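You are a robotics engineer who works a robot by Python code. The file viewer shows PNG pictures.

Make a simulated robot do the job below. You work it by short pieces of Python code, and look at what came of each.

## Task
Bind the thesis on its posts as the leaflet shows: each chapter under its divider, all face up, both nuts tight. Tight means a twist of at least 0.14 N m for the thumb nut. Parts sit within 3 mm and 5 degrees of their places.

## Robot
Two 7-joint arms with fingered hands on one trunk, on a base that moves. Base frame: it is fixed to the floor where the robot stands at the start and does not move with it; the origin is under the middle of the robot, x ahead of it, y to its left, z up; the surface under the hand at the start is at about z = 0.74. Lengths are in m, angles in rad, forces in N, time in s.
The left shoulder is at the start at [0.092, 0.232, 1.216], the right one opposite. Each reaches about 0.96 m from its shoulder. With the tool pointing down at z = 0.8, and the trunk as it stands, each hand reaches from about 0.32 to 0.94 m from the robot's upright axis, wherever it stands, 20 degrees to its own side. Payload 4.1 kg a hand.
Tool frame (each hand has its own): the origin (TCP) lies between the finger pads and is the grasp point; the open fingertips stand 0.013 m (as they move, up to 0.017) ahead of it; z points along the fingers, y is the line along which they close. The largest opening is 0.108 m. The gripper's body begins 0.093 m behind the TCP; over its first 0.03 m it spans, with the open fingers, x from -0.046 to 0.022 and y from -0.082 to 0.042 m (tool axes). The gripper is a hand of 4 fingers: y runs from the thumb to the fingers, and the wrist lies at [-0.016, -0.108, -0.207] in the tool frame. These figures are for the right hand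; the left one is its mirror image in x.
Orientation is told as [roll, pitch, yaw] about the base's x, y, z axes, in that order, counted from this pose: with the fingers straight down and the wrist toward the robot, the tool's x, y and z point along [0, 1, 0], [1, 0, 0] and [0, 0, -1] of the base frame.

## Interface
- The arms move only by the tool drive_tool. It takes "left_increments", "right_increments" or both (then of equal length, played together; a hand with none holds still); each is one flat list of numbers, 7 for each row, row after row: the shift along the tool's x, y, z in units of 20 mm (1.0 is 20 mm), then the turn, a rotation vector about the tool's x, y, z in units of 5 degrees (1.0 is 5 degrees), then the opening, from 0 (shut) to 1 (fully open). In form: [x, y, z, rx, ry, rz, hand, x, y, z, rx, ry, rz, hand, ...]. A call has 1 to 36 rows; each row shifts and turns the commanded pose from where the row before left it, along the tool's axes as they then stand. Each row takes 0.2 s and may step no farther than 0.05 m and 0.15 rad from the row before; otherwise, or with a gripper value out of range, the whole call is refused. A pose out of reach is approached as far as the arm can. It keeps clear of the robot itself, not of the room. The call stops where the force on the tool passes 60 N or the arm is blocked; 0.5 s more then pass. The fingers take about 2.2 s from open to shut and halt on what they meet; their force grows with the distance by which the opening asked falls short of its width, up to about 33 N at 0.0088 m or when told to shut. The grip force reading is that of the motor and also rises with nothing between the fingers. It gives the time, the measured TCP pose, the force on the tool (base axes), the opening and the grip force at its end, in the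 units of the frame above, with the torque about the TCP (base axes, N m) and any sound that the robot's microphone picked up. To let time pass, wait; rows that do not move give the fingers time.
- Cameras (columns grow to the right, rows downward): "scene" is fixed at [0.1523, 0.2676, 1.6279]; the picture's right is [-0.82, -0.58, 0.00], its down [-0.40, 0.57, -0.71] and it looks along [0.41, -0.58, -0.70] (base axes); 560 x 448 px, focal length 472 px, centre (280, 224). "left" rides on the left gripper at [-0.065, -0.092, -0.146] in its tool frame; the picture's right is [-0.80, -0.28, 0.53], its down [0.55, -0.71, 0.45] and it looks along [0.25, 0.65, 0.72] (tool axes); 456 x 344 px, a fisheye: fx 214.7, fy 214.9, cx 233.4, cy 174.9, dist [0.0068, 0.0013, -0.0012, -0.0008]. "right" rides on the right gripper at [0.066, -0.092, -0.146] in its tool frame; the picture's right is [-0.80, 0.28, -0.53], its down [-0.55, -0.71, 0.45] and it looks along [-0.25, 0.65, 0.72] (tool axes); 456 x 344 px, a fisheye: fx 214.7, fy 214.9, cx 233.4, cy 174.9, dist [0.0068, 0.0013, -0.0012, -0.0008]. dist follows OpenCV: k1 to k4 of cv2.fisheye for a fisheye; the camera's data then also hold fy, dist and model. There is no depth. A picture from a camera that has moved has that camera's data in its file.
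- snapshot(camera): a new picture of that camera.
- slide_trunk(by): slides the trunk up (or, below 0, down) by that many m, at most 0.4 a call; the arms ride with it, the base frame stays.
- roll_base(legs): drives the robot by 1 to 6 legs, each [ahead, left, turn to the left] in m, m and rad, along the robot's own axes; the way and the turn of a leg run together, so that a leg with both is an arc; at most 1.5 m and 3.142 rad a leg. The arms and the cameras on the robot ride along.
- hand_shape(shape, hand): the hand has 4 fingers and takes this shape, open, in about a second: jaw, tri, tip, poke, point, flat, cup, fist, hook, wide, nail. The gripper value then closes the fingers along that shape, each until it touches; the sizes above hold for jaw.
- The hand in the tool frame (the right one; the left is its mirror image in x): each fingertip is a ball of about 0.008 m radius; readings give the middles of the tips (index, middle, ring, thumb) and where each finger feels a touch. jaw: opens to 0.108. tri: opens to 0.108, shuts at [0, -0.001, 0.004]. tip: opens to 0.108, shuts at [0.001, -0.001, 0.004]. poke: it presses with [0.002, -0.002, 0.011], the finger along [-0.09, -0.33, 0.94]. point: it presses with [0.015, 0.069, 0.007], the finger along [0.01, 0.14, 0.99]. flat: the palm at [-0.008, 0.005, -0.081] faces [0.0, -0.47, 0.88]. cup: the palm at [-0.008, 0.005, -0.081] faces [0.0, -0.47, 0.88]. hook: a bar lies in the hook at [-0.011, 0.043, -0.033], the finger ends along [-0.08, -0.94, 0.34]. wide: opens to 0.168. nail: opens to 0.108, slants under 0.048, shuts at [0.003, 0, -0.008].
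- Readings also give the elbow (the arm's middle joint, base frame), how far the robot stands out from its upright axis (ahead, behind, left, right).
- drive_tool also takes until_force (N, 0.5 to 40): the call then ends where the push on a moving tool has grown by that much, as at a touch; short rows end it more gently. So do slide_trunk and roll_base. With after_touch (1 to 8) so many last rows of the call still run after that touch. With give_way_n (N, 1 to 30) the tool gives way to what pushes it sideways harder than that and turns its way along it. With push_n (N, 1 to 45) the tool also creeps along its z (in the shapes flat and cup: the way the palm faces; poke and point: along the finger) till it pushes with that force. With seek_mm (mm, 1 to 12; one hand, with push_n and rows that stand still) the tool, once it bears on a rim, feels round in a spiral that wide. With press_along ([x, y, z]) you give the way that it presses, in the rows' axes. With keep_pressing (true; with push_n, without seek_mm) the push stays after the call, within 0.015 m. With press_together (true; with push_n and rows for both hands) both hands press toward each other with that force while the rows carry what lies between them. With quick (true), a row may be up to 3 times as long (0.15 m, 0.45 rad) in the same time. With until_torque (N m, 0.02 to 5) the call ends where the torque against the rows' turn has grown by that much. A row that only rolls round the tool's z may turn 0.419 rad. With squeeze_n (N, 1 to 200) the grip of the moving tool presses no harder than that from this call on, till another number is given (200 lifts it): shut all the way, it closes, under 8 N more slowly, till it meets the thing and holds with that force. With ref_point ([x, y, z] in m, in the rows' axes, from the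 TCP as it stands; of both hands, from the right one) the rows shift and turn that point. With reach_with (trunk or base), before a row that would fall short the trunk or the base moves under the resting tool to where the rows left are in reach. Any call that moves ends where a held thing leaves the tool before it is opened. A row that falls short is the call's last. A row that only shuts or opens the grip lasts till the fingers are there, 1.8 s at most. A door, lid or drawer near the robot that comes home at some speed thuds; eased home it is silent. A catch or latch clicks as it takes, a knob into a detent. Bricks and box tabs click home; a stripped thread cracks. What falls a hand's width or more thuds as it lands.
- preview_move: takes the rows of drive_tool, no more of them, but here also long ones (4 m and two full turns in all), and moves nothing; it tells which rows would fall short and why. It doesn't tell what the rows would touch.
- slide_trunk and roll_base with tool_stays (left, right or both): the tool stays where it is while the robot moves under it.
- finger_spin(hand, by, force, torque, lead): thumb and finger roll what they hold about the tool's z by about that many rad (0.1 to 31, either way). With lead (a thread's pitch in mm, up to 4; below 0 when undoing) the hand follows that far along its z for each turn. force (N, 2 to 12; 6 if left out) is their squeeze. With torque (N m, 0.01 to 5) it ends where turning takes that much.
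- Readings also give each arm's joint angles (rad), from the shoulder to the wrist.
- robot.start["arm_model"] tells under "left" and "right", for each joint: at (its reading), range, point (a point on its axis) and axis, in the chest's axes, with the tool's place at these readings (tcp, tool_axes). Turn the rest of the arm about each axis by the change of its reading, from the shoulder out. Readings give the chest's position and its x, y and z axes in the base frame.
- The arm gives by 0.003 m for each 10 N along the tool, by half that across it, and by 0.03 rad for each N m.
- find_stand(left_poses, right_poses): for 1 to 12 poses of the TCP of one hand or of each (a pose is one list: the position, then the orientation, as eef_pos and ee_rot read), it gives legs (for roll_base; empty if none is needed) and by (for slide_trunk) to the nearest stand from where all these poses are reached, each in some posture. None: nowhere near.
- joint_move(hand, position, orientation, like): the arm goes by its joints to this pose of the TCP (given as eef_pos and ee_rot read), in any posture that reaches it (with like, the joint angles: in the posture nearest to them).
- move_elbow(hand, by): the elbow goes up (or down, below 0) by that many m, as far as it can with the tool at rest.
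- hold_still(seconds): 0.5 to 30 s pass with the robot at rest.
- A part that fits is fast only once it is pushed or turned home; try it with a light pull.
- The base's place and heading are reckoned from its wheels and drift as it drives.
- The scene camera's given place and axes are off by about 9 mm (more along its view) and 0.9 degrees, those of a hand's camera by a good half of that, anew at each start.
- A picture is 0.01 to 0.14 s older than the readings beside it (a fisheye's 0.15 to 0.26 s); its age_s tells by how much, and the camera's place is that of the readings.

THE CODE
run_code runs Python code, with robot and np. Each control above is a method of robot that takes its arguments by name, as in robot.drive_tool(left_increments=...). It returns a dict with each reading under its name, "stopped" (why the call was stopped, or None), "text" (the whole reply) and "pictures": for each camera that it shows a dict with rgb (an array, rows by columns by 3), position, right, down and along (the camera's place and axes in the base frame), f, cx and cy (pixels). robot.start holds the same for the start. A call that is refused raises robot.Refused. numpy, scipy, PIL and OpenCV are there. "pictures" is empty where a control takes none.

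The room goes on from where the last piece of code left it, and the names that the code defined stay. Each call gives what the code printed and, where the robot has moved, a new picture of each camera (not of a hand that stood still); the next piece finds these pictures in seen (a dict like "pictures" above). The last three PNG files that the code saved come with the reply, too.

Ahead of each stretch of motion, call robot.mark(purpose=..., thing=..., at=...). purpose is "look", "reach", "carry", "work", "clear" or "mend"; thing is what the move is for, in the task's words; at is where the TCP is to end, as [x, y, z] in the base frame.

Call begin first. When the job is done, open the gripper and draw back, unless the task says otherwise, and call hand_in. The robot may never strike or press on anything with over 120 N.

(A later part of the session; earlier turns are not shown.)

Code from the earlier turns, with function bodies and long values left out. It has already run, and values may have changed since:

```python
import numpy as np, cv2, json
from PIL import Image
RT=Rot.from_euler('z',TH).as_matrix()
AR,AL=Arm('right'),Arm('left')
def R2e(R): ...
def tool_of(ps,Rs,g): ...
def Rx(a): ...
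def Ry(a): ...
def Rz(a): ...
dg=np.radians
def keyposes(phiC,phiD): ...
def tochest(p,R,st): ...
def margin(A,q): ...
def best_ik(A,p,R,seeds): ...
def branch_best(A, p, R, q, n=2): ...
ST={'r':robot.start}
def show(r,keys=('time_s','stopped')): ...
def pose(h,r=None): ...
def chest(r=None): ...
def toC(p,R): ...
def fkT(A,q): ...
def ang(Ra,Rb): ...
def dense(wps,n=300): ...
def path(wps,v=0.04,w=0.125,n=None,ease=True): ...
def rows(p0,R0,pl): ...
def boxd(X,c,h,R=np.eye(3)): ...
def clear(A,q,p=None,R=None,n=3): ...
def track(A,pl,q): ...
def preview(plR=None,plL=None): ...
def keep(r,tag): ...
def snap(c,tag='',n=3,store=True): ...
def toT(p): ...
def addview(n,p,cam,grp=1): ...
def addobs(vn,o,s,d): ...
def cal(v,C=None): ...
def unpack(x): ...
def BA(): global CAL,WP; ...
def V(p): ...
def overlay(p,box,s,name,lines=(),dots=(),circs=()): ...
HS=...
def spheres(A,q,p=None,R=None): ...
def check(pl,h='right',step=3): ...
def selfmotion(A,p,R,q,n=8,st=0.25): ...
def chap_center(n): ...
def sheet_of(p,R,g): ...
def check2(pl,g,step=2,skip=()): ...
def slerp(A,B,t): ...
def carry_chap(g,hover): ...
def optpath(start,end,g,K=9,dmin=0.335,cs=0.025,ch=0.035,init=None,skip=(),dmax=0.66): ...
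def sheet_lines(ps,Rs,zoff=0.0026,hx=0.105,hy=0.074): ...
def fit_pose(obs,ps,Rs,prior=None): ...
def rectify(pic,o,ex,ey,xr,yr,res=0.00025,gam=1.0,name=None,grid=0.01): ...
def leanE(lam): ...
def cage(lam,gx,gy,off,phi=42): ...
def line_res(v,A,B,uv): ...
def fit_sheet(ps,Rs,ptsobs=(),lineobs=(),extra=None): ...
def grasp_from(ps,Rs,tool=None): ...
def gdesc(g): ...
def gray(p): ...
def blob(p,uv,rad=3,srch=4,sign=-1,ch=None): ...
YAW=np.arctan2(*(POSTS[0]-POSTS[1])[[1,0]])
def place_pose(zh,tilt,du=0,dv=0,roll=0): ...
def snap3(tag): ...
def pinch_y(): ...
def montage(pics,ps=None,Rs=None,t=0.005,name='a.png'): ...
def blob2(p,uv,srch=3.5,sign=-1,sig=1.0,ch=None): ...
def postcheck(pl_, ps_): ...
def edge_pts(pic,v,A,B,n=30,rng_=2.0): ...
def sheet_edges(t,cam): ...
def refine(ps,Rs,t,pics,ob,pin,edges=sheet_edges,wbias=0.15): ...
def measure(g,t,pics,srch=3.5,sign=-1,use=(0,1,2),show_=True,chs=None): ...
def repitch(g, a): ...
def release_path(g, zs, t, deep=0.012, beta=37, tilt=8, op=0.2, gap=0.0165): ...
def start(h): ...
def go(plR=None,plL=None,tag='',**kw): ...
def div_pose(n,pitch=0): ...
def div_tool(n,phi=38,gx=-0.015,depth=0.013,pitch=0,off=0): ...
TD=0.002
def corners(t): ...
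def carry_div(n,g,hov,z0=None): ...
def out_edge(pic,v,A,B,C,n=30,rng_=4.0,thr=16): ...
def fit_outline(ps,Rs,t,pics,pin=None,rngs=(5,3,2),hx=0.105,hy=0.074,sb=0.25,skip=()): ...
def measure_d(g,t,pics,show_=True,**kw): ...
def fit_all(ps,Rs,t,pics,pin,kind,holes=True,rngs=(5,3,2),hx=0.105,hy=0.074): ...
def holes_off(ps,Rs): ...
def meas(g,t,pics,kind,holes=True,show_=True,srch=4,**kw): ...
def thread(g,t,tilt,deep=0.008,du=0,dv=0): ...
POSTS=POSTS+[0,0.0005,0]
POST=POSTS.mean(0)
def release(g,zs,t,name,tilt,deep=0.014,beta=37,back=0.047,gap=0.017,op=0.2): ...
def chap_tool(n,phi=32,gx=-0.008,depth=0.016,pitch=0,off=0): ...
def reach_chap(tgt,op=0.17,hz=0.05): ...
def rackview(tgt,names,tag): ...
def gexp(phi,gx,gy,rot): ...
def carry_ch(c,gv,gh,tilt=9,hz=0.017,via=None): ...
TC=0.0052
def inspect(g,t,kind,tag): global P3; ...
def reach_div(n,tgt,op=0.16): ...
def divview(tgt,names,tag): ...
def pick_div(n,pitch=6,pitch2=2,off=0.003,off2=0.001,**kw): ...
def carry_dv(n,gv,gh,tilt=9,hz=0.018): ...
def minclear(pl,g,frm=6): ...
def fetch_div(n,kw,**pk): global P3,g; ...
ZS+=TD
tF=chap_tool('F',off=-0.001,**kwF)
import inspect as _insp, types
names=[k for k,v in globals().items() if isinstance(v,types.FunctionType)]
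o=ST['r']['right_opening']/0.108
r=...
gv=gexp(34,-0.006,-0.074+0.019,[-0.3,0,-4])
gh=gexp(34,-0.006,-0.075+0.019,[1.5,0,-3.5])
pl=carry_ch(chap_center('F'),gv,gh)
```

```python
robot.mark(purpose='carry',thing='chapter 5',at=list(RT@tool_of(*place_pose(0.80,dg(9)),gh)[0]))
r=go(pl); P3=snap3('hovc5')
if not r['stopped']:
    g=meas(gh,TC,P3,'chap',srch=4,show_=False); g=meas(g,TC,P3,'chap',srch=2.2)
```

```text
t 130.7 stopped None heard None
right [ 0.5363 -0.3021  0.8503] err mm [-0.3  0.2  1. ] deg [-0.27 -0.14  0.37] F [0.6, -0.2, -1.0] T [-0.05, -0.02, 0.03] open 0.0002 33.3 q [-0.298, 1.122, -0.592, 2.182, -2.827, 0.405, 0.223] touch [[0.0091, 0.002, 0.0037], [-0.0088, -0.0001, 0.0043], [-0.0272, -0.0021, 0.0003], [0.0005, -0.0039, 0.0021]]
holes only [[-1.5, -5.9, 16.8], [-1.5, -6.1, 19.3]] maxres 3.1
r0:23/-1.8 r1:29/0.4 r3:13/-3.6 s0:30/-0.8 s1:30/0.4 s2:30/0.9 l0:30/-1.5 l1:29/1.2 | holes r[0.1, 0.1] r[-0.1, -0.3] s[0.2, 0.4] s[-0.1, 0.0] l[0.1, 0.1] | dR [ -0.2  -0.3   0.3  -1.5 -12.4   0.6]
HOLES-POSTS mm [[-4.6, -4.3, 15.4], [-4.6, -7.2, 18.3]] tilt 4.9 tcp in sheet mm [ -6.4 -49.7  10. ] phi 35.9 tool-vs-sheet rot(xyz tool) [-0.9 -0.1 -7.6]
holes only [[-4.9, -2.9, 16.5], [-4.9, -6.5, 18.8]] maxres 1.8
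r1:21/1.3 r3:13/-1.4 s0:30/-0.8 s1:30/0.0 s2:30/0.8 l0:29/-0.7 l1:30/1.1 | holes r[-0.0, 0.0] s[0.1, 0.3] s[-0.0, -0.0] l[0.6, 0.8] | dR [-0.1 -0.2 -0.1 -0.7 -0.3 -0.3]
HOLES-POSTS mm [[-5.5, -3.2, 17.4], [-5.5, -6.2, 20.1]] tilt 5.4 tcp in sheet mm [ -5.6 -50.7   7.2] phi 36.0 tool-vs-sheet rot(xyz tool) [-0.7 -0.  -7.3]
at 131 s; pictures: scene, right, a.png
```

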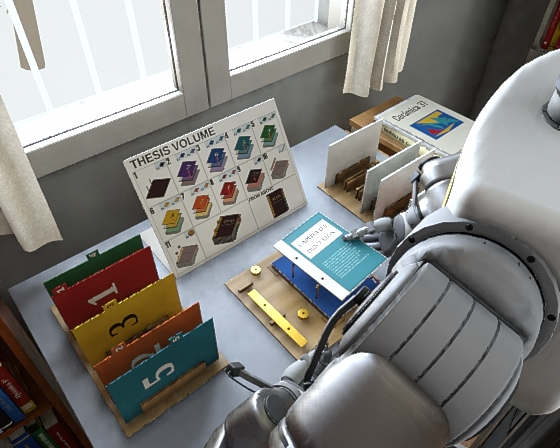

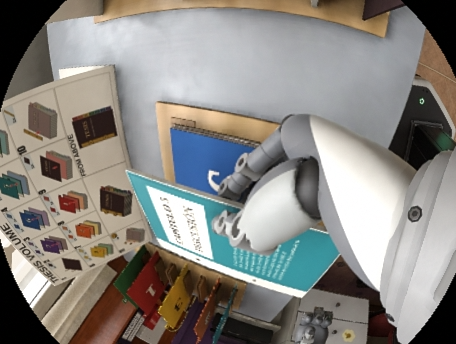

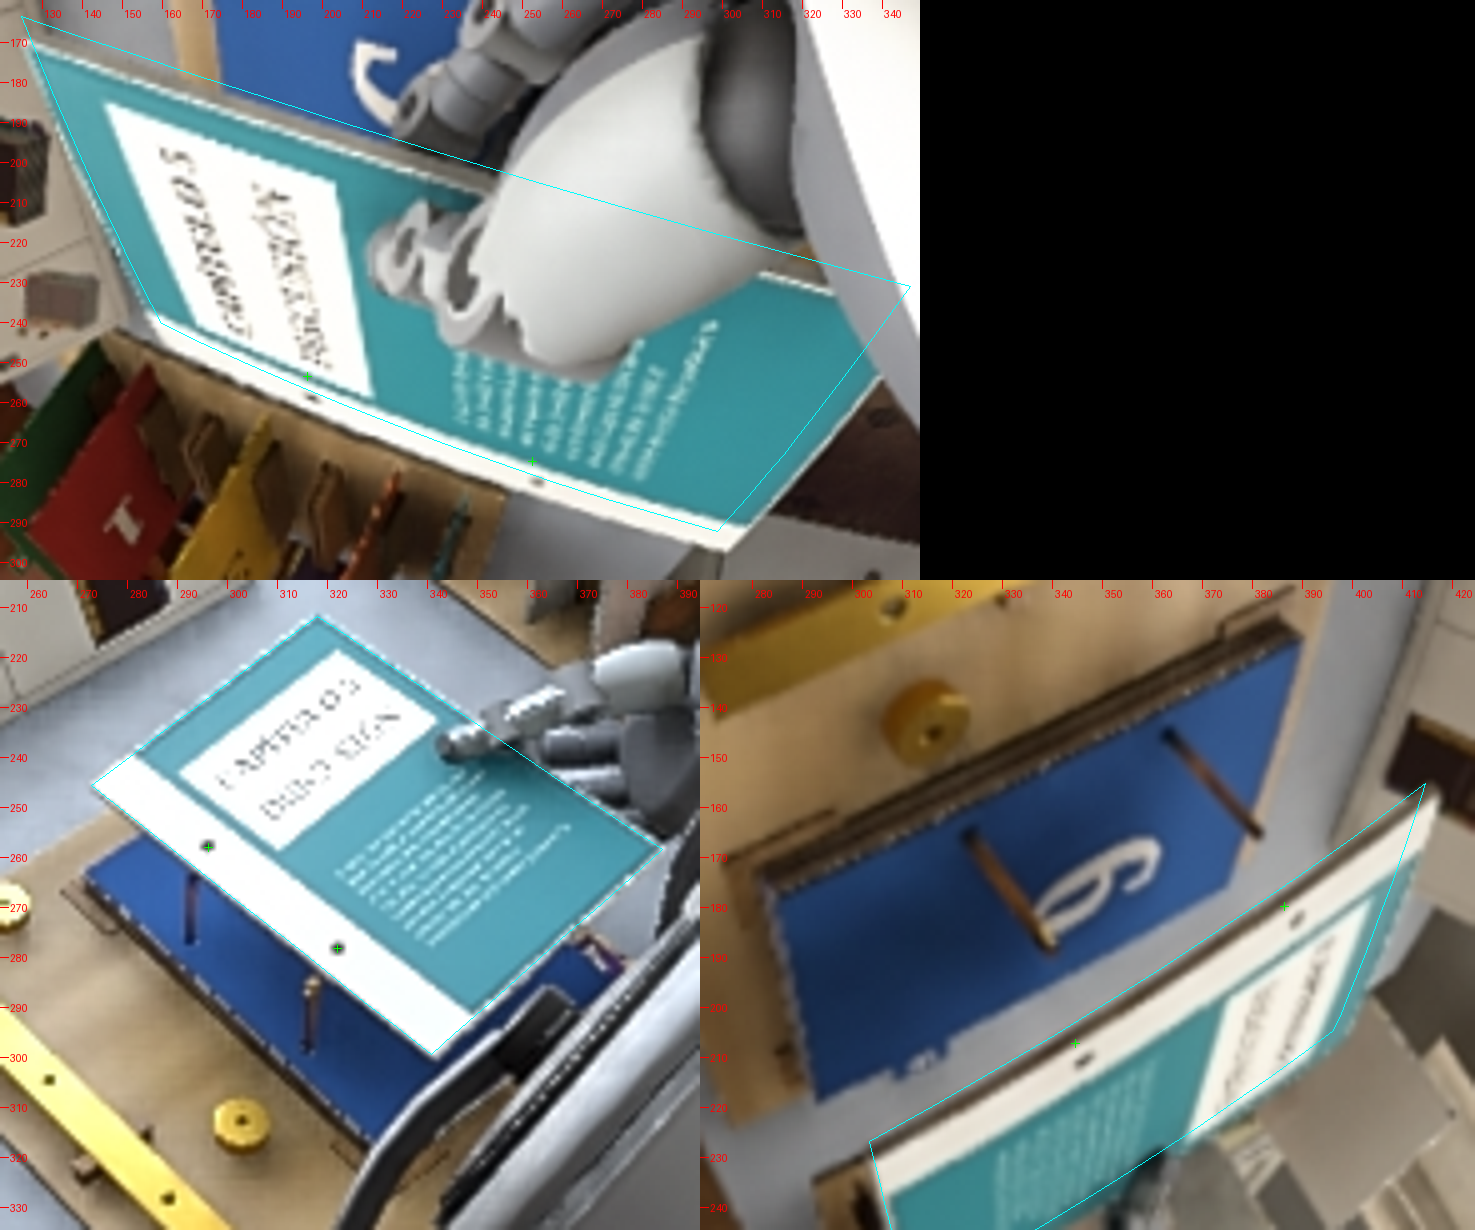

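```python
def seed(g,t,pics,uvs):
    ps,Rs=sheet_of(*pose('right'),g); p,R=pose('right'); pin=p+R@np.array([0.002,pinch_y(),0.003])
    ob=[]
    for pic,uv2 in zip(pics,uvs):
        if uv2 is None: continue
        for X,uv in zip((np.array([0.04,0.062,t/2]),np.array([-0.04,0.062,t/2])),uv2):
            ob.append((V(pic),X,blob2(pic,np.array(uv,float),srch=1.5)[0]))
    ps,Rs,e=fit_sheet(ps,Rs,ob,extra=lambda ps,Rs:[Rs[:,2]@(pin-ps)/0.001]); print('seed',holes_off(ps,Rs),np.round(e,1))
    return grasp_from(ps,Rs)
g=seed(gh,TC,P3,[[(197.5,258.7),(254,279.7)],[(296.1,257.8),(322,278)],[(388.9,182.1),(346.3,210.5)]]); print(gdesc(g))
g=meas(g,TC,P3,'chap',srch=2.0,rngs=(2.5,2,1.6))
```

```text
seed [[-8.7, 0.5, 23.5], [-8.7, -3.4, 26.0]] [-1.   0.3 -0.7  0.3 -0.1  0.2  0.2 -0.2 -1.  -0.1 -1.  -0.1  0. ]
tcp in sheet mm [ -3.6 -53.4  -1.5] phi 36.6 tool-vs-sheet rot(xyz tool) [ 0.2  0.  -6.3]
holes only [[-8.7, 0.5, 23.5], [-8.7, -3.4, 26.0]] maxres 1.0
r0:30/0.3 r1:30/0.3 r2:26/1.4 r3:15/-1.7 s0:30/-0.7 s1:30/-0.3 s2:30/0.6 l0:30/-0.1 l1:30/0.0 | holes r[-0.1, 0.0] r[0.2, 0.1] s[-0.1, 0.0] s[-0.1, -0.1] l[-0.7, 0.1] l[-0.7, -0.0] | dR [-3.4  0.4 -0.7  1.  -7.3  0.6]
HOLES-POSTS mm [[-8.7, 0.6, 24.0], [-8.7, -2.5, 26.6]] tilt 4.7 tcp in sheet mm [ -2.4 -53.9   1.9] phi 36.0 tool-vs-sheet rot(xyz tool) [-1.3 -0.1 -7.6]
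at 131 s; pictures: a.png
```

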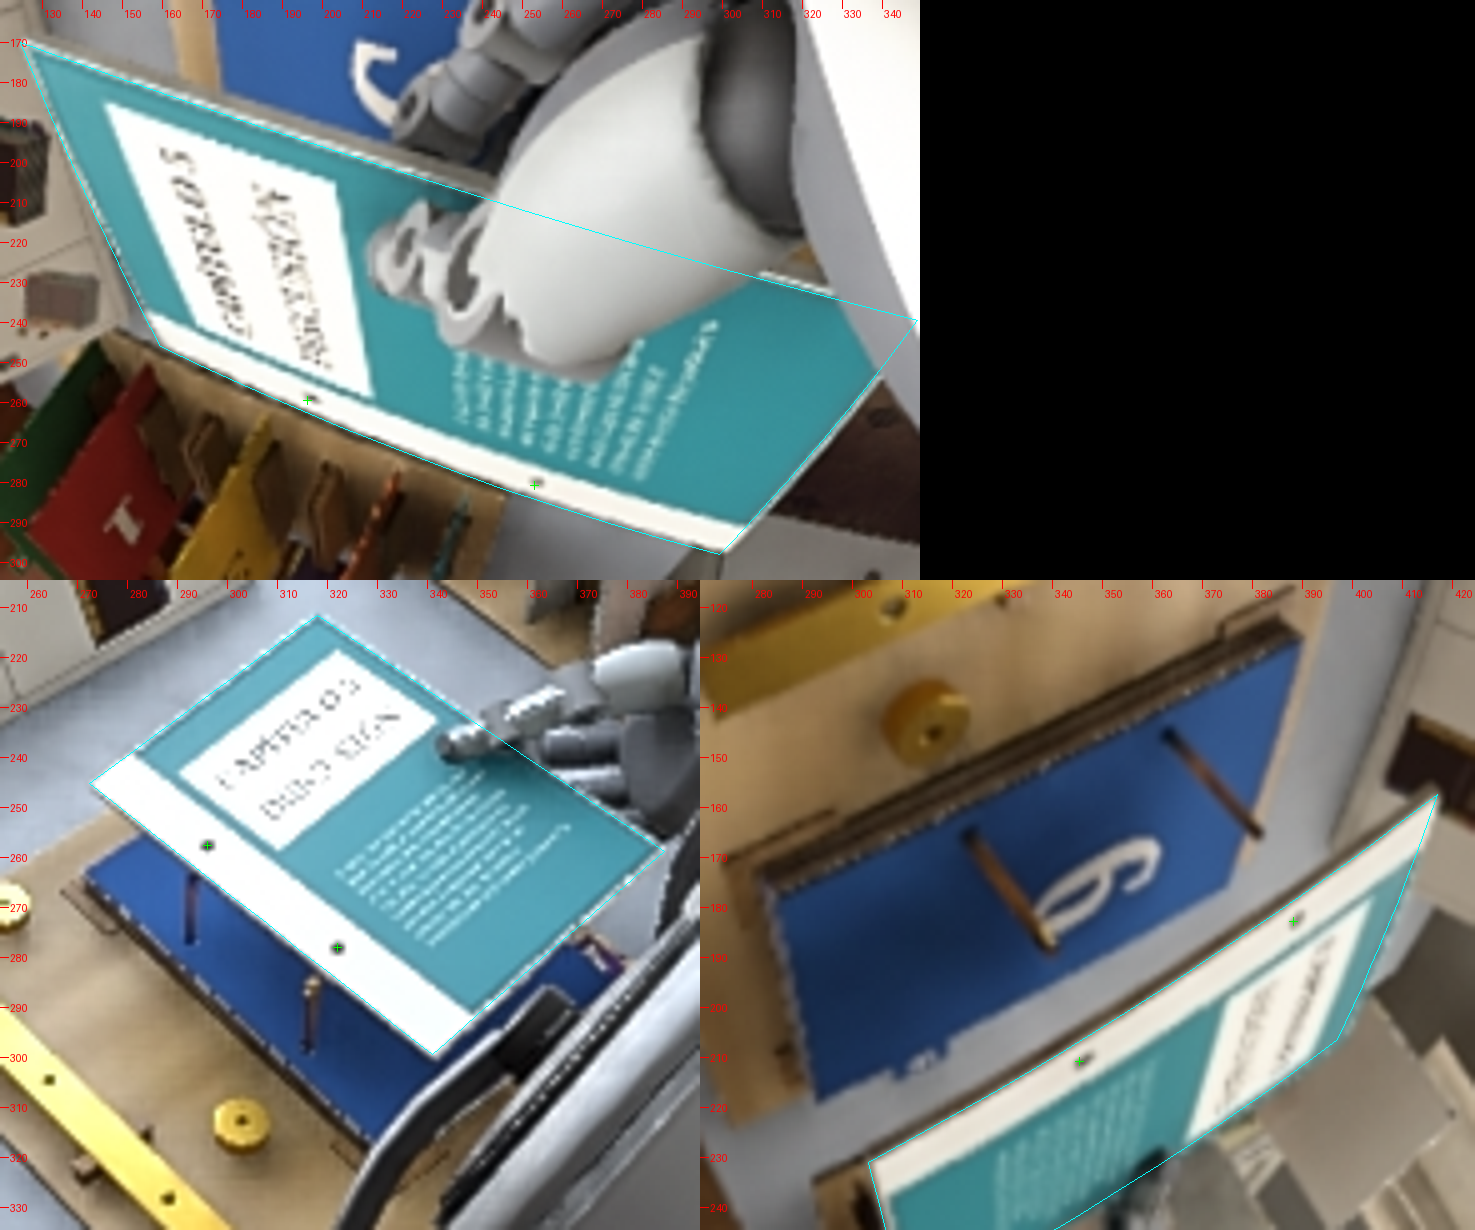

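```python
print(HS)
def stackbox(zs): return (np.array([POST[0],POST[1]-0.062,(zs+0.745)/2]),np.array([0.105,0.074,(zs-0.745)/2]),np.eye(3))
def placeclear(g,t,tilt,deep,zs):
    p,R=tool_of(*place_pose(POST[2]+t/2-deep,dg(tilt)),g); q,e=track(AR,[(p,R,0)]*3,ST['r']['right_joint angles'])[-1]
    S=spheres(AR,q,p,R); st=sorted((round(float(boxd(c,*stackbox(zs))-r),4),k) for k,(c,r) in S.items())[:2]
    return st,[c for c in clear(AR,q,p,R,6) if c[2]!='torso'][:2],np.round(q,2)
for tl in (9,11,13): print(tl,placeclear(g,TC,tl,0.011,ZS))
```

```text
{'cam': ([0.07, -0.099, -0.155], 0.02), 'ring': ([-0.016, -0.062, -0.146], 0.037), 'palm': ([-0.013, -0.02, -0.1], 0.038), 'knI': ([0.01, 0.022, -0.072], 0.017), 'knR': ([-0.032, 0.022, -0.072], 0.017), 'pipI': ([0.009, 0.036, -0.03], 0.01), 'pipM': ([-0.01, 0.041, -0.034], 0.01), 'pipR': ([-0.03, 0.037, -0.034], 0.01), 'thenar': ([-0.005, -0.045, -0.065], 0.024), 'wrist': ([-0.016, -0.108, -0.207], 0.05)}
9 ([(0.0128, 'pipR'), (0.0154, 'pipM')], [(0.027, 'pipR', 'board'), (0.028, 'pipM', 'board')], array([-0.38,  0.96, -0.48,  2.13, -2.79,  0.49,  0.  ]))
11 ([(0.0175, 'pipR'), (0.0203, 'pipM')], [(0.032, 'pipR', 'board'), (0.033, 'pipM', 'board')], array([-0.38,  0.95, -0.47,  2.16, -2.8 ,  0.55, -0.01]))
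13 ([(0.0222, 'pipR'), (0.0252, 'pipM')], [(0.037, 'pipR', 'board'), (0.038, 'pipM', 'board')], array([-0.39,  0.94, -0.45,  2.19, -2.81,  0.61, -0.03]))
at 131 s; pictures: none, as the robot has not moved
```

```python
def nearpost(g,t,tilt,hz=0.006):
    tg=tool_of(*place_pose(POST[2]+t/2+hz,dg(tilt)),g)
    return go(path([(*pose('right'),0),(*tg,0)],v=0.012,w=0.05))
r=nearpost(g,TC,9); P3=snap3('nearc5'); g2=meas(g,TC,P3,'chap',srch=2.0,rngs=(2.5,2,1.6))
```

```text
t 132.0 stopped None heard None
right [ 0.5404 -0.3003  0.8429] err mm [ 0.2 -0.4  0.5] deg [ 0.1  -0.02  0.15] F [-0.1, 0.9, -1.0] T [-0.03, 0.01, -0.01] open 0.0004 33.2 q [-0.379, 1.004, -0.475, 2.189, -2.803, 0.52, 0.054] touch [[0.0087, 0.0016, 0.0041], [-0.0091, -0.0014, 0.0046], [-0.0269, -0.0025, 0.0001], [0.0004, -0.0037, 0.002]]
holes only [[1.6, -0.9, 8.4], [1.5, -1.6, 8.6]] maxres 0.4
r0:30/0.0 r1:30/0.4 r2:25/0.6 r3:10/-0.2 s0:30/-0.8 s1:30/-0.3 s2:22/1.0 l0:30/0.2 l1:28/0.5 | holes r[-0.1, -0.0] r[0.2, 0.2] s[-0.4, -0.0] s[-0.7, -0.1] l[-0.2, 0.1] l[-0.1, -0.0] | dR [-0.2  0.2 -0.3  1.1 -1.9 -0.2]
HOLES-POSTS mm [[1.3, -0.4, 8.6], [1.2, -0.4, 8.9]] tilt 9.2 tcp in sheet mm [ -3.6 -53.9   1.9] phi 35.9 tool-vs-sheet rot(xyz tool) [-0.9 -0.1 -7.7]
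at 132 s; pictures: scene, right, left, a.png
```

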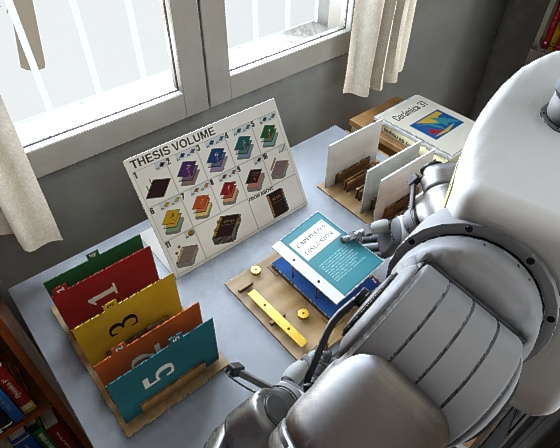

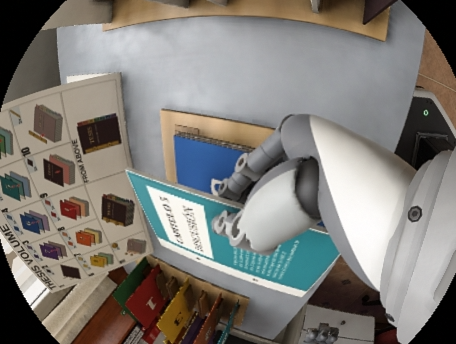

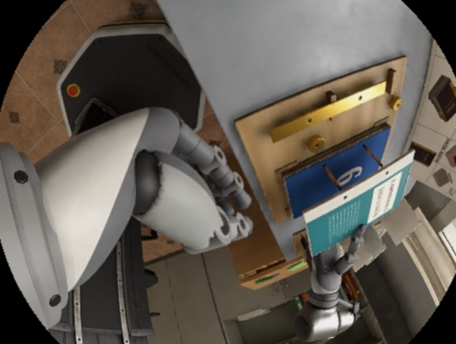

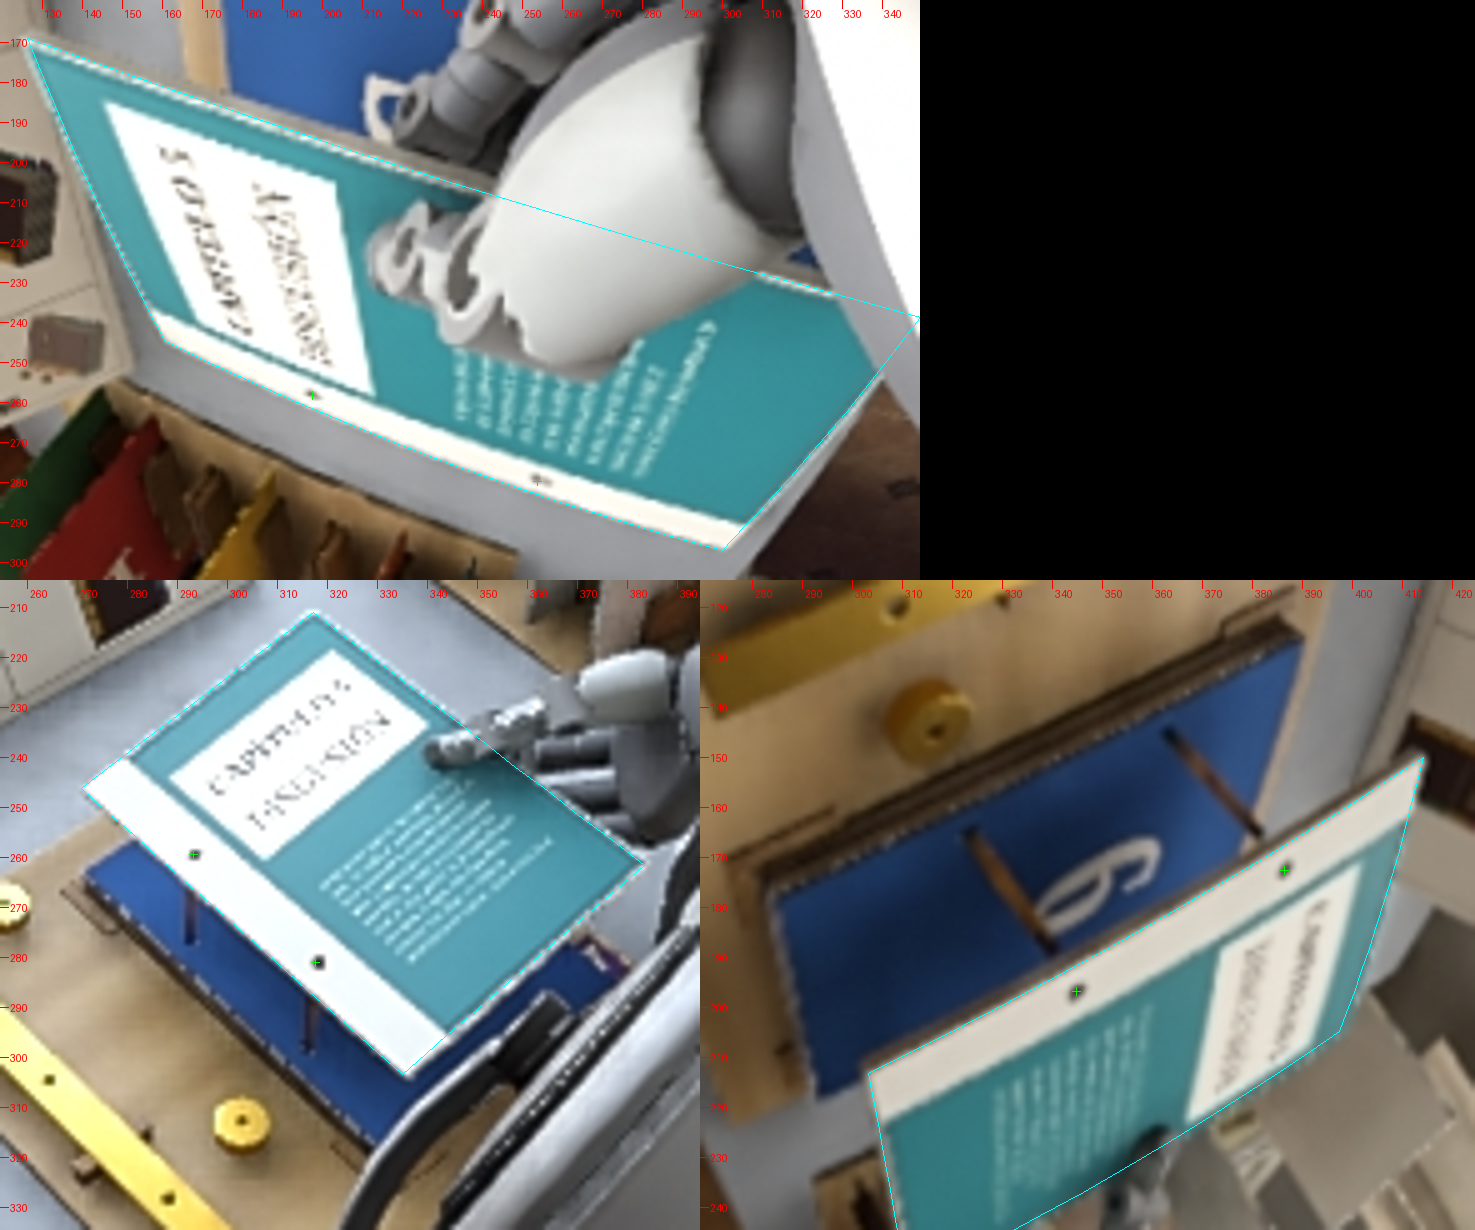

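```python
g=g2; r=thread(g,TC,9,deep=0.012,dv=0.0003); g3=inspect(g,TC,'chap','thr5')
```

```text
t 133.3 stopped None heard None
right [ 0.5386 -0.3007  0.826 ] err mm [-0.5 -1.   1.6] deg [ 0.32 -0.04 -0.11] F [-0.1, 0.2, 0.0] T [0.05, 0.0, -0.02] open 0.0004 32.6 q [-0.419, 0.927, -0.438, 2.112, -2.726, 0.466, -0.105] touch [[0.0086, 0.0027, 0.0043], [-0.0086, 0.0007, 0.003], [-0.026, -0.0022, -0.0006], [0.0, -0.0032, 0.0023]]
r0:22/0.1 r1:20/0.2 r2:19/-0.1 s0:30/-0.4 s1:30/-0.3 s2:30/0.7 l0:30/1.4 l1:21/-0.1 | holes  | dR [ 0.4 -0.   0.  -0.3 -0.8  0.1]
HOLES-POSTS mm [[-3.6, 1.6, 4.0], [-3.7, 0.8, 2.2]] tilt 4.3 tcp in sheet mm [ -1.4 -54.5   0.5] phi 36.5 tool-vs-sheet rot(xyz tool) [-5.2 -0.4 -9.3]
at 133 s; pictures: scene, right, a.png
```

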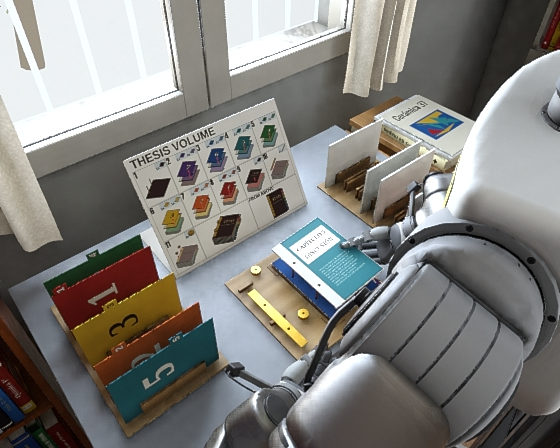

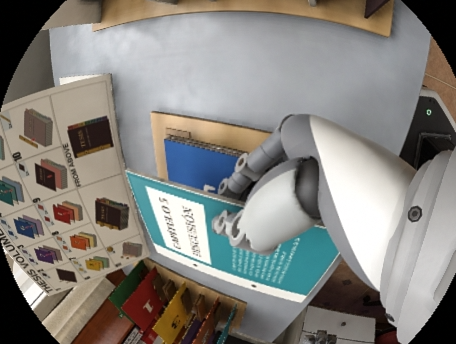

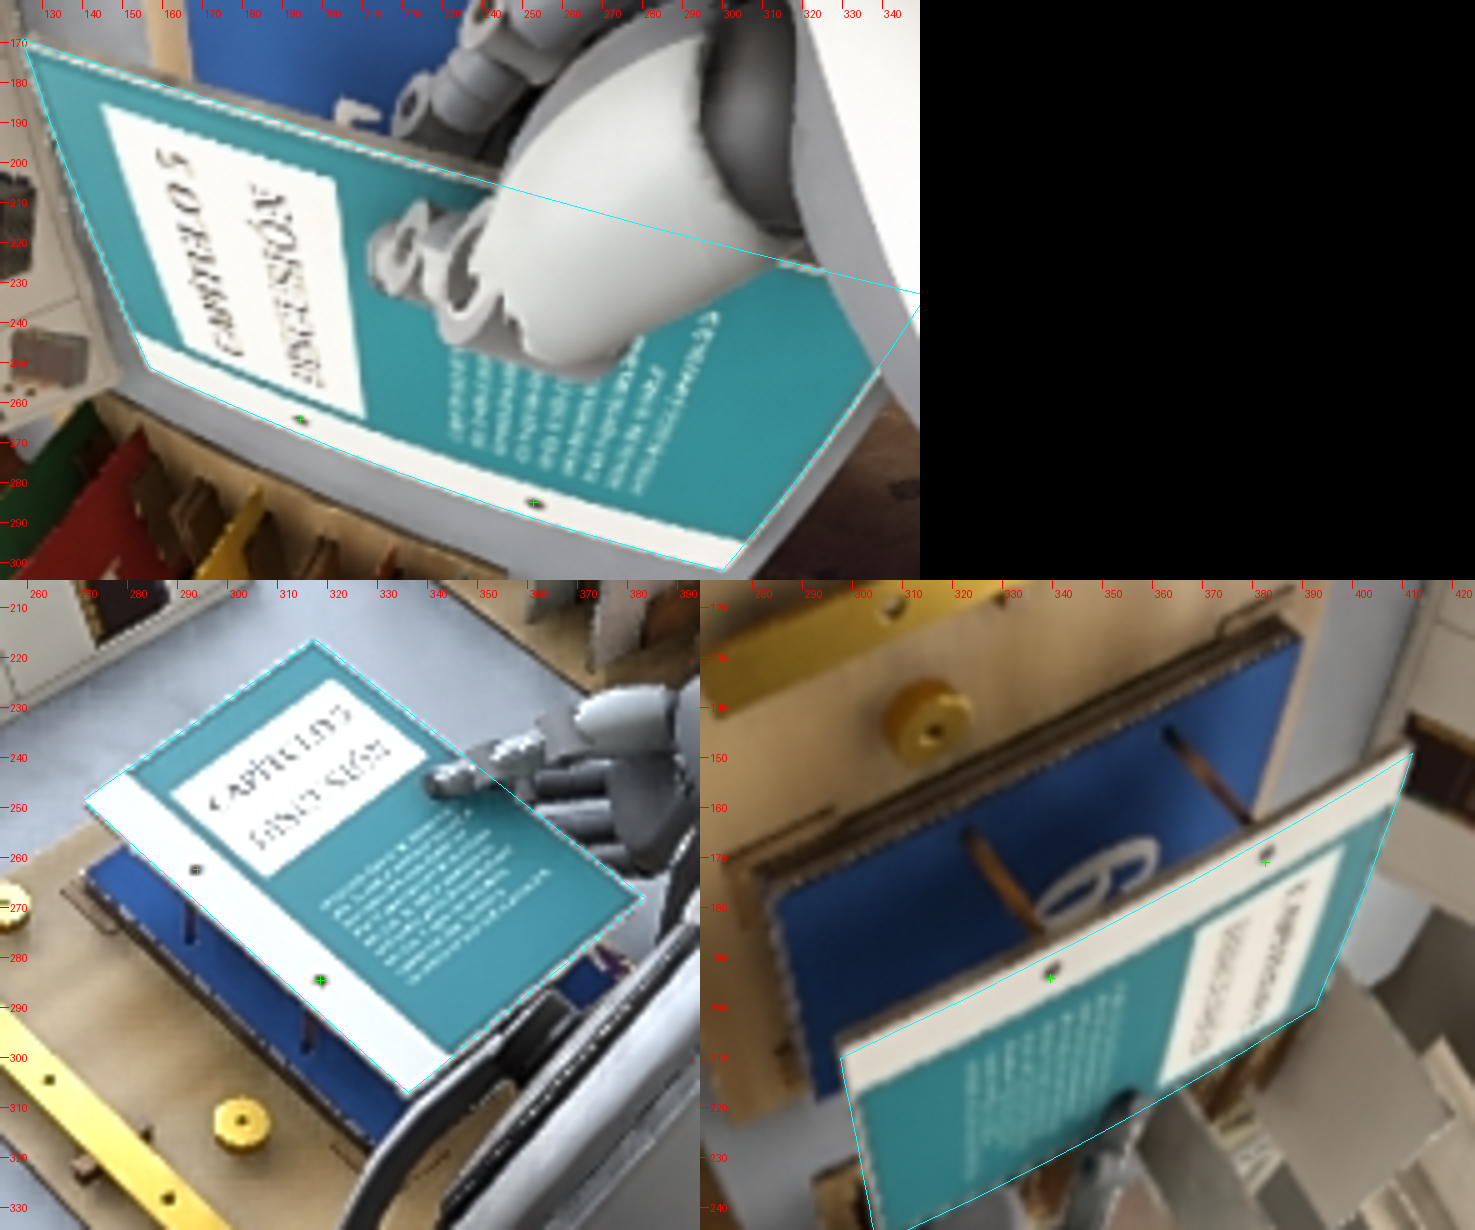

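```python
g4=meas(g3,TC,P3,'chap',srch=2.2,rngs=(2.5,2,1.6))
ims=[]
for pic,box,s in ((P3[0],(180,250,270,300),8),(P3[1],(280,250,335,305),8),(P3[2],(315,135,400,205),8)):
    ims.append(overlay(pic,box,s,None,dots=list(POSTS)))
M=Image.new('RGB',(1200,1000)); M.paste(ims[0],(0,0)); M.paste(ims[1],(730,0)); M.paste(ims[2],(0,420)); M.save('b.png')
print(POSTS,POST,YAW)
```

```text
holes only [[-3.4, 3.2, 3.3], [-3.4, 2.0, 1.5]] maxres 0.6
r0:30/0.2 r1:30/0.8 r2:24/0.1 r3:13/-0.9 s0:30/-0.9 s1:30/-0.4 s2:30/1.0 l0:30/0.3 l1:30/0.5 | holes r[0.0, 0.2] r[-0.6, -0.1] s[-0.3, 0.1] s[-0.7, 0.0] l[-0.1, 0.3] l[0.0, 0.1] | dR [-0.3 -1.1  0.6 -2.8  0.2 -2. ]
HOLES-POSTS mm [[-2.1, 1.9, 2.3], [-2.2, 1.0, 0.6]] tilt 4.3 tcp in sheet mm [ -3.  -54.8   1.9] phi 36.6 tool-vs-sheet rot(xyz tool) [-5.2 -0.4 -9.2]
[[ 0.5828 -0.1859  0.8138]
 [ 0.5029 -0.1857  0.8138]] [ 0.5429 -0.1858  0.8138] -0.0018773444778329845
at 133 s; pictures: a.png, b.png
```

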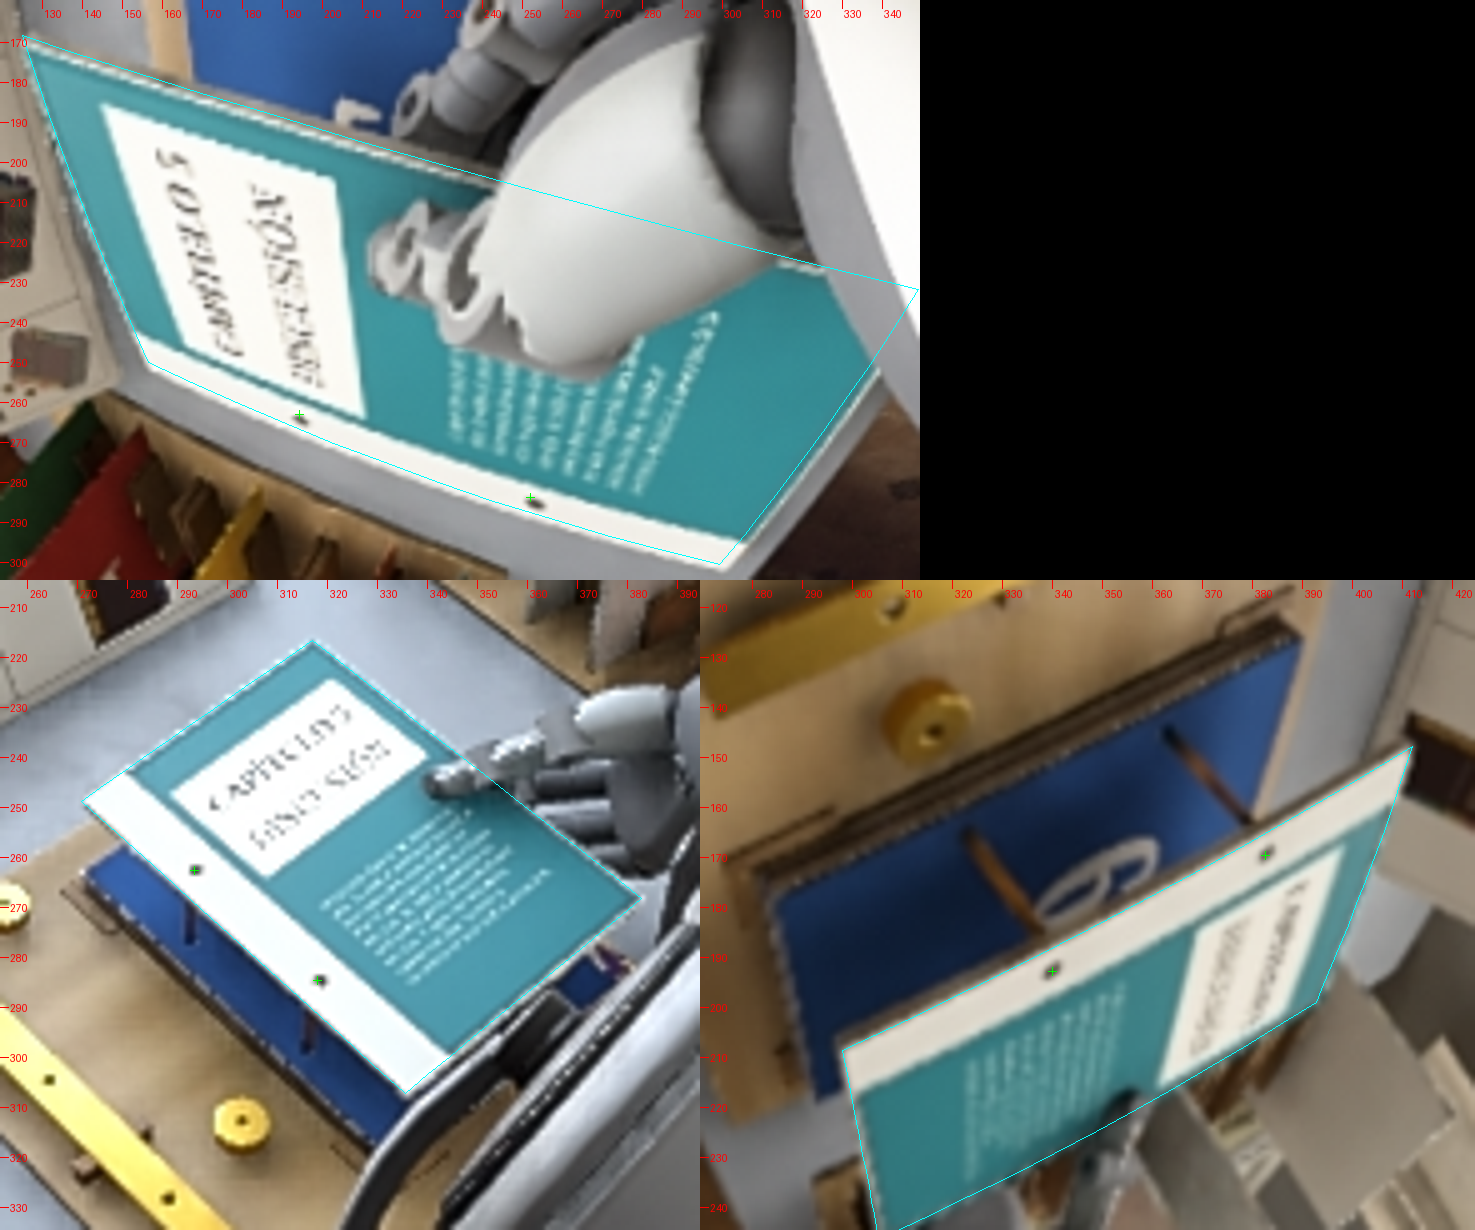

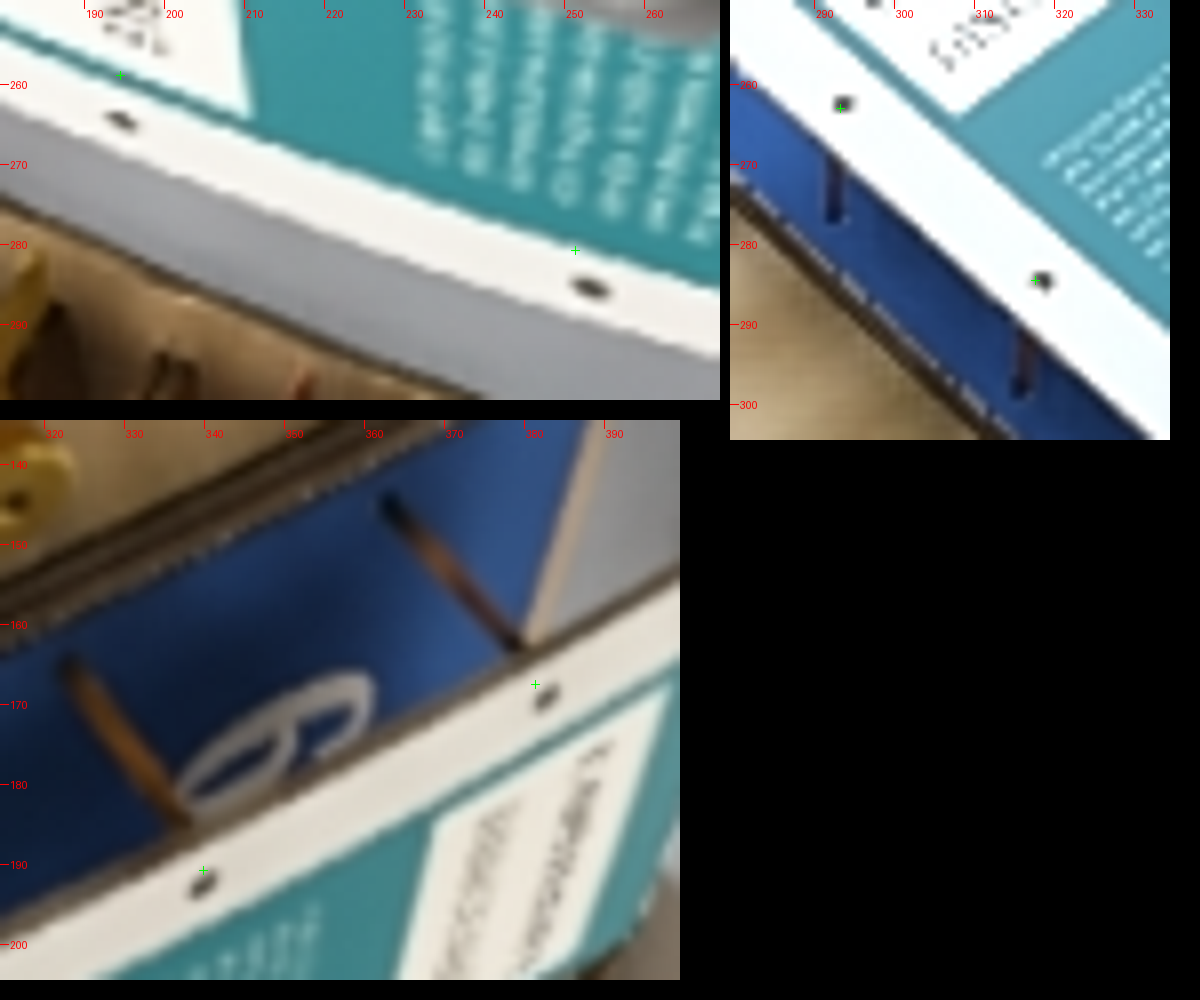

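```python
robot.mark(purpose='mend',thing='chapter 5',at=list(RT@(pose('right')[0]+[0.0026,-0.0006,0])))
p,R=start('right'); pm,Rm=pose('right'); print(p-pm)
r=go([(p+[0.0003,0,0.005],R,0),(p+[0.0015,-0.0003,0.008],R,0),(p+[0.0026,-0.0006,0.008],R,0)])
P3=snap3('thr5b'); g4=meas(g,TC,P3,'chap',srch=3,rngs=(4,2.5,1.6))
```

```text
[ 0.0003  0.0005 -0.0008]
t 134.4 stopped None heard None
right [ 0.5406 -0.3019  0.8316] err mm [-0.8 -1.1 -1.6] deg [-0.09 -0.01 -0.01] F [-0.5, 0.1, -1.5] T [-0.07, 0.01, 0.0] open 0.0004 32.9 q [-0.449, 0.897, -0.382, 2.117, -2.642, 0.487, -0.213] touch [[0.0087, 0.0031, 0.0043], [-0.0091, 0.0006, 0.0029], [-0.0264, -0.0029, -0.0004], [-0.0002, -0.0038, 0.0024]]
holes only [[0.9, -0.7, 1.9], [0.8, -1.5, 1.0]] maxres 0.4
r0:30/0.0 r1:30/0.5 r2:25/0.2 r3:13/-0.5 s0:30/-0.5 s1:30/-0.2 s2:30/1.0 l0:30/0.3 l1:29/0.3 | holes r[0.0, 0.0] r[-0.0, 0.0] s[-0.1, 0.0] s[-0.3, -0.1] l[-0.4, 0.3] l[0.0, -0.0] | dR [ 0.2 -0.1 -0.  -0.5 -1.5 -0. ]
HOLES-POSTS mm [[0.5, -0.3, 2.1], [0.4, -1.3, 0.8]] tilt 7.0 tcp in sheet mm [ -3.6 -54.5   2.1] phi 36.5 tool-vs-sheet rot(xyz tool) [-3.  -0.2 -8. ]
at 134 s; pictures: scene, right, a.png
```

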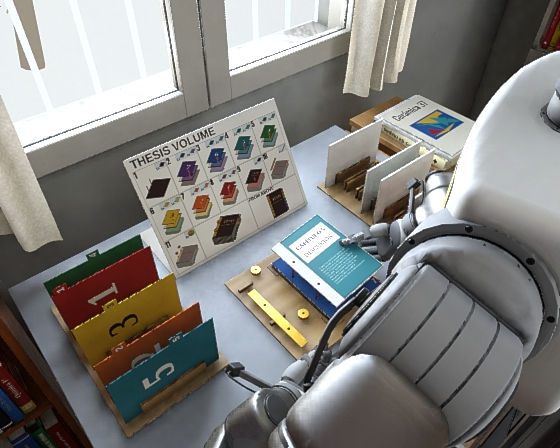

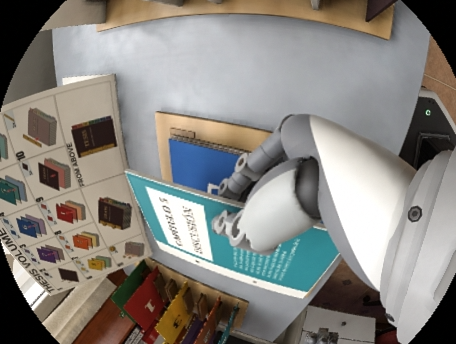

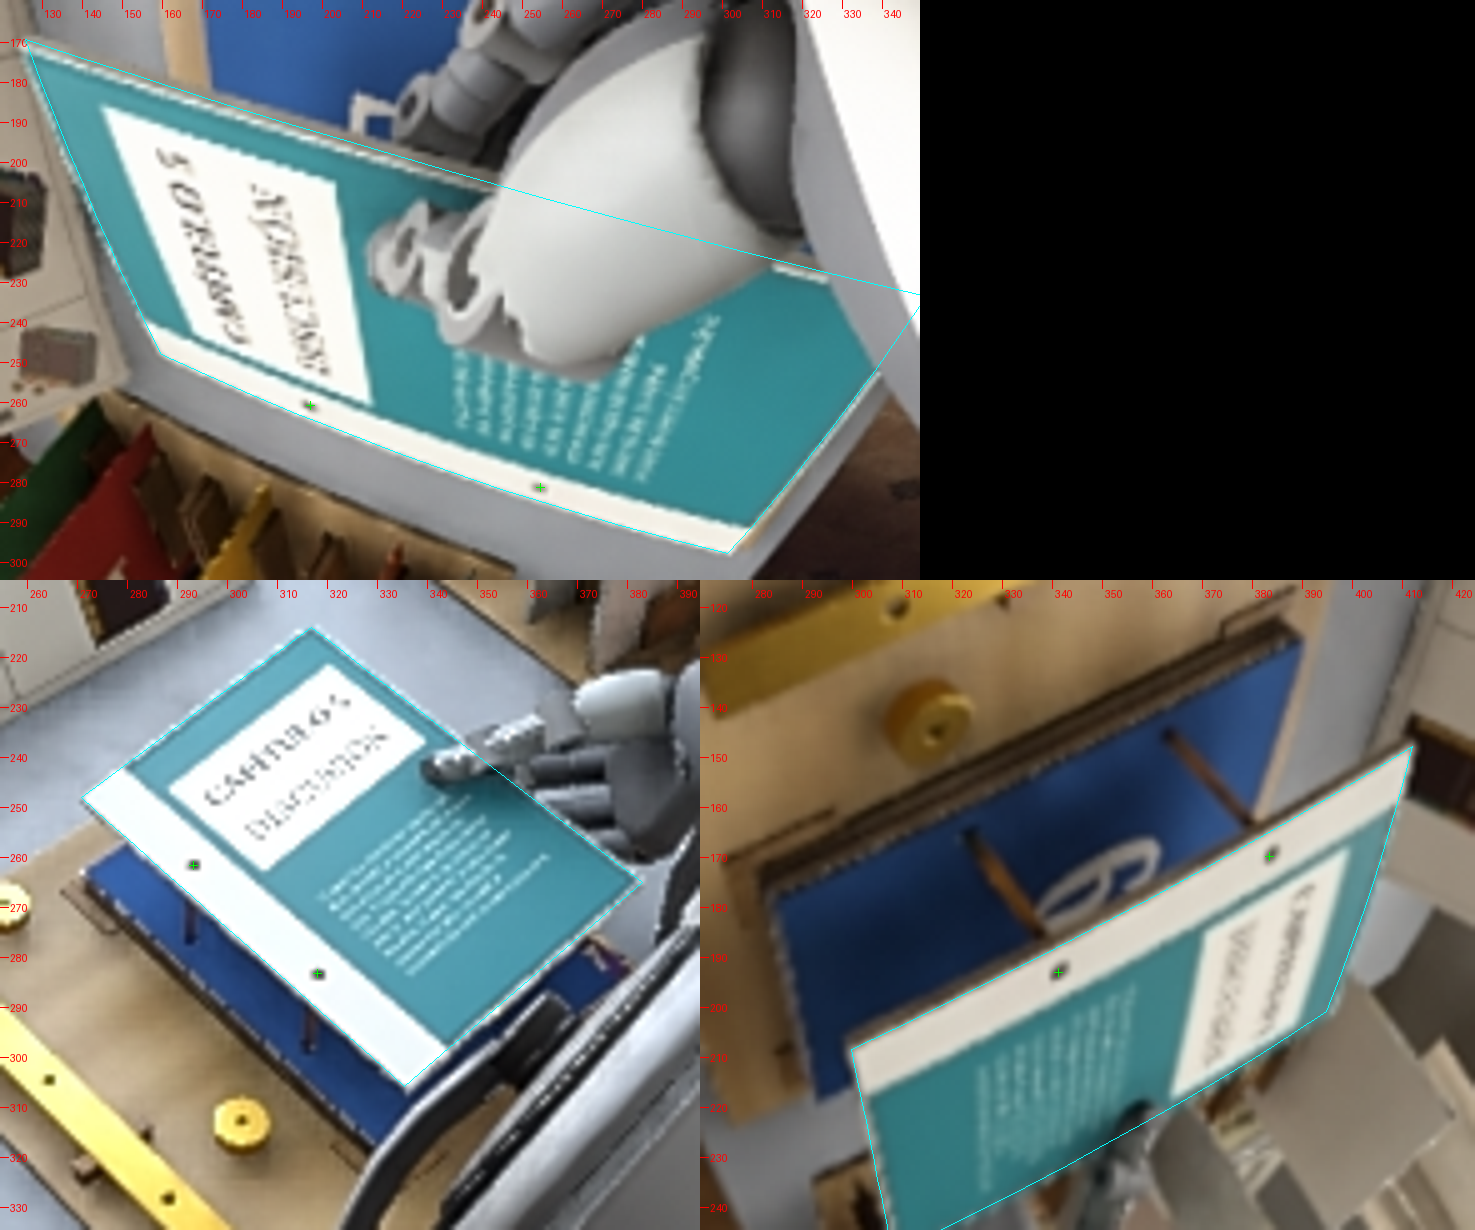

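```python
p,R=start('right'); c=pose('right')[0]+[-0.0003,0.0008,0]; print(p-c)
pl=[(c+[0.0012*np.cos(a),0.0012*np.sin(a),-0.0008*(i+1)],R,0) for i,a in enumerate(dg(np.array([30,100,170,240,310])))]+[(c+[0,0,-0.006],R,0)]
r=go(pl)
P3=snap3('thr5c'); g5=meas(g4,TC,P3,'chap',holes=False,rngs=(6,3,1.6))
```

```text
[ 0.0007 -0.0002  0.0008]
t 136.1 stopped None heard None
right [ 0.5409 -0.3002  0.8263] err mm [0.6 0.9 0.7] deg [0.07 0.01 0.06] F [-0.7, 0.7, -0.7] T [-0.04, 0.02, -0.04] open 0.0004 33.2 q [-0.48, 0.831, -0.339, 2.077, -2.552, 0.48, -0.37] touch [[0.0094, 0.0031, 0.0041], [-0.0094, 0.0001, 0.0029], [-0.0272, -0.0018, -0.0015], [0.0002, -0.0042, 0.0015]]
r0:30/-0.1 r1:28/-0.2 r2:25/-0.8 r3:14/-0.5 s0:30/-0.3 s1:30/-0.1 s2:30/0.7 l0:30/0.3 l1:21/0.1 | holes  | dR [ 0.   0.  -0.3  0.5 -1.  -1. ]
HOLES-POSTS mm [[-0.2, -0.7, -4.7], [-0.2, -1.4, -6.0]] tilt 8.4 tcp in sheet mm [ -2.3 -52.7   1.1] phi 36.3 tool-vs-sheet rot(xyz tool) [-1.9 -0.1 -7.1]
at 136 s; pictures: scene, right, a.png
```

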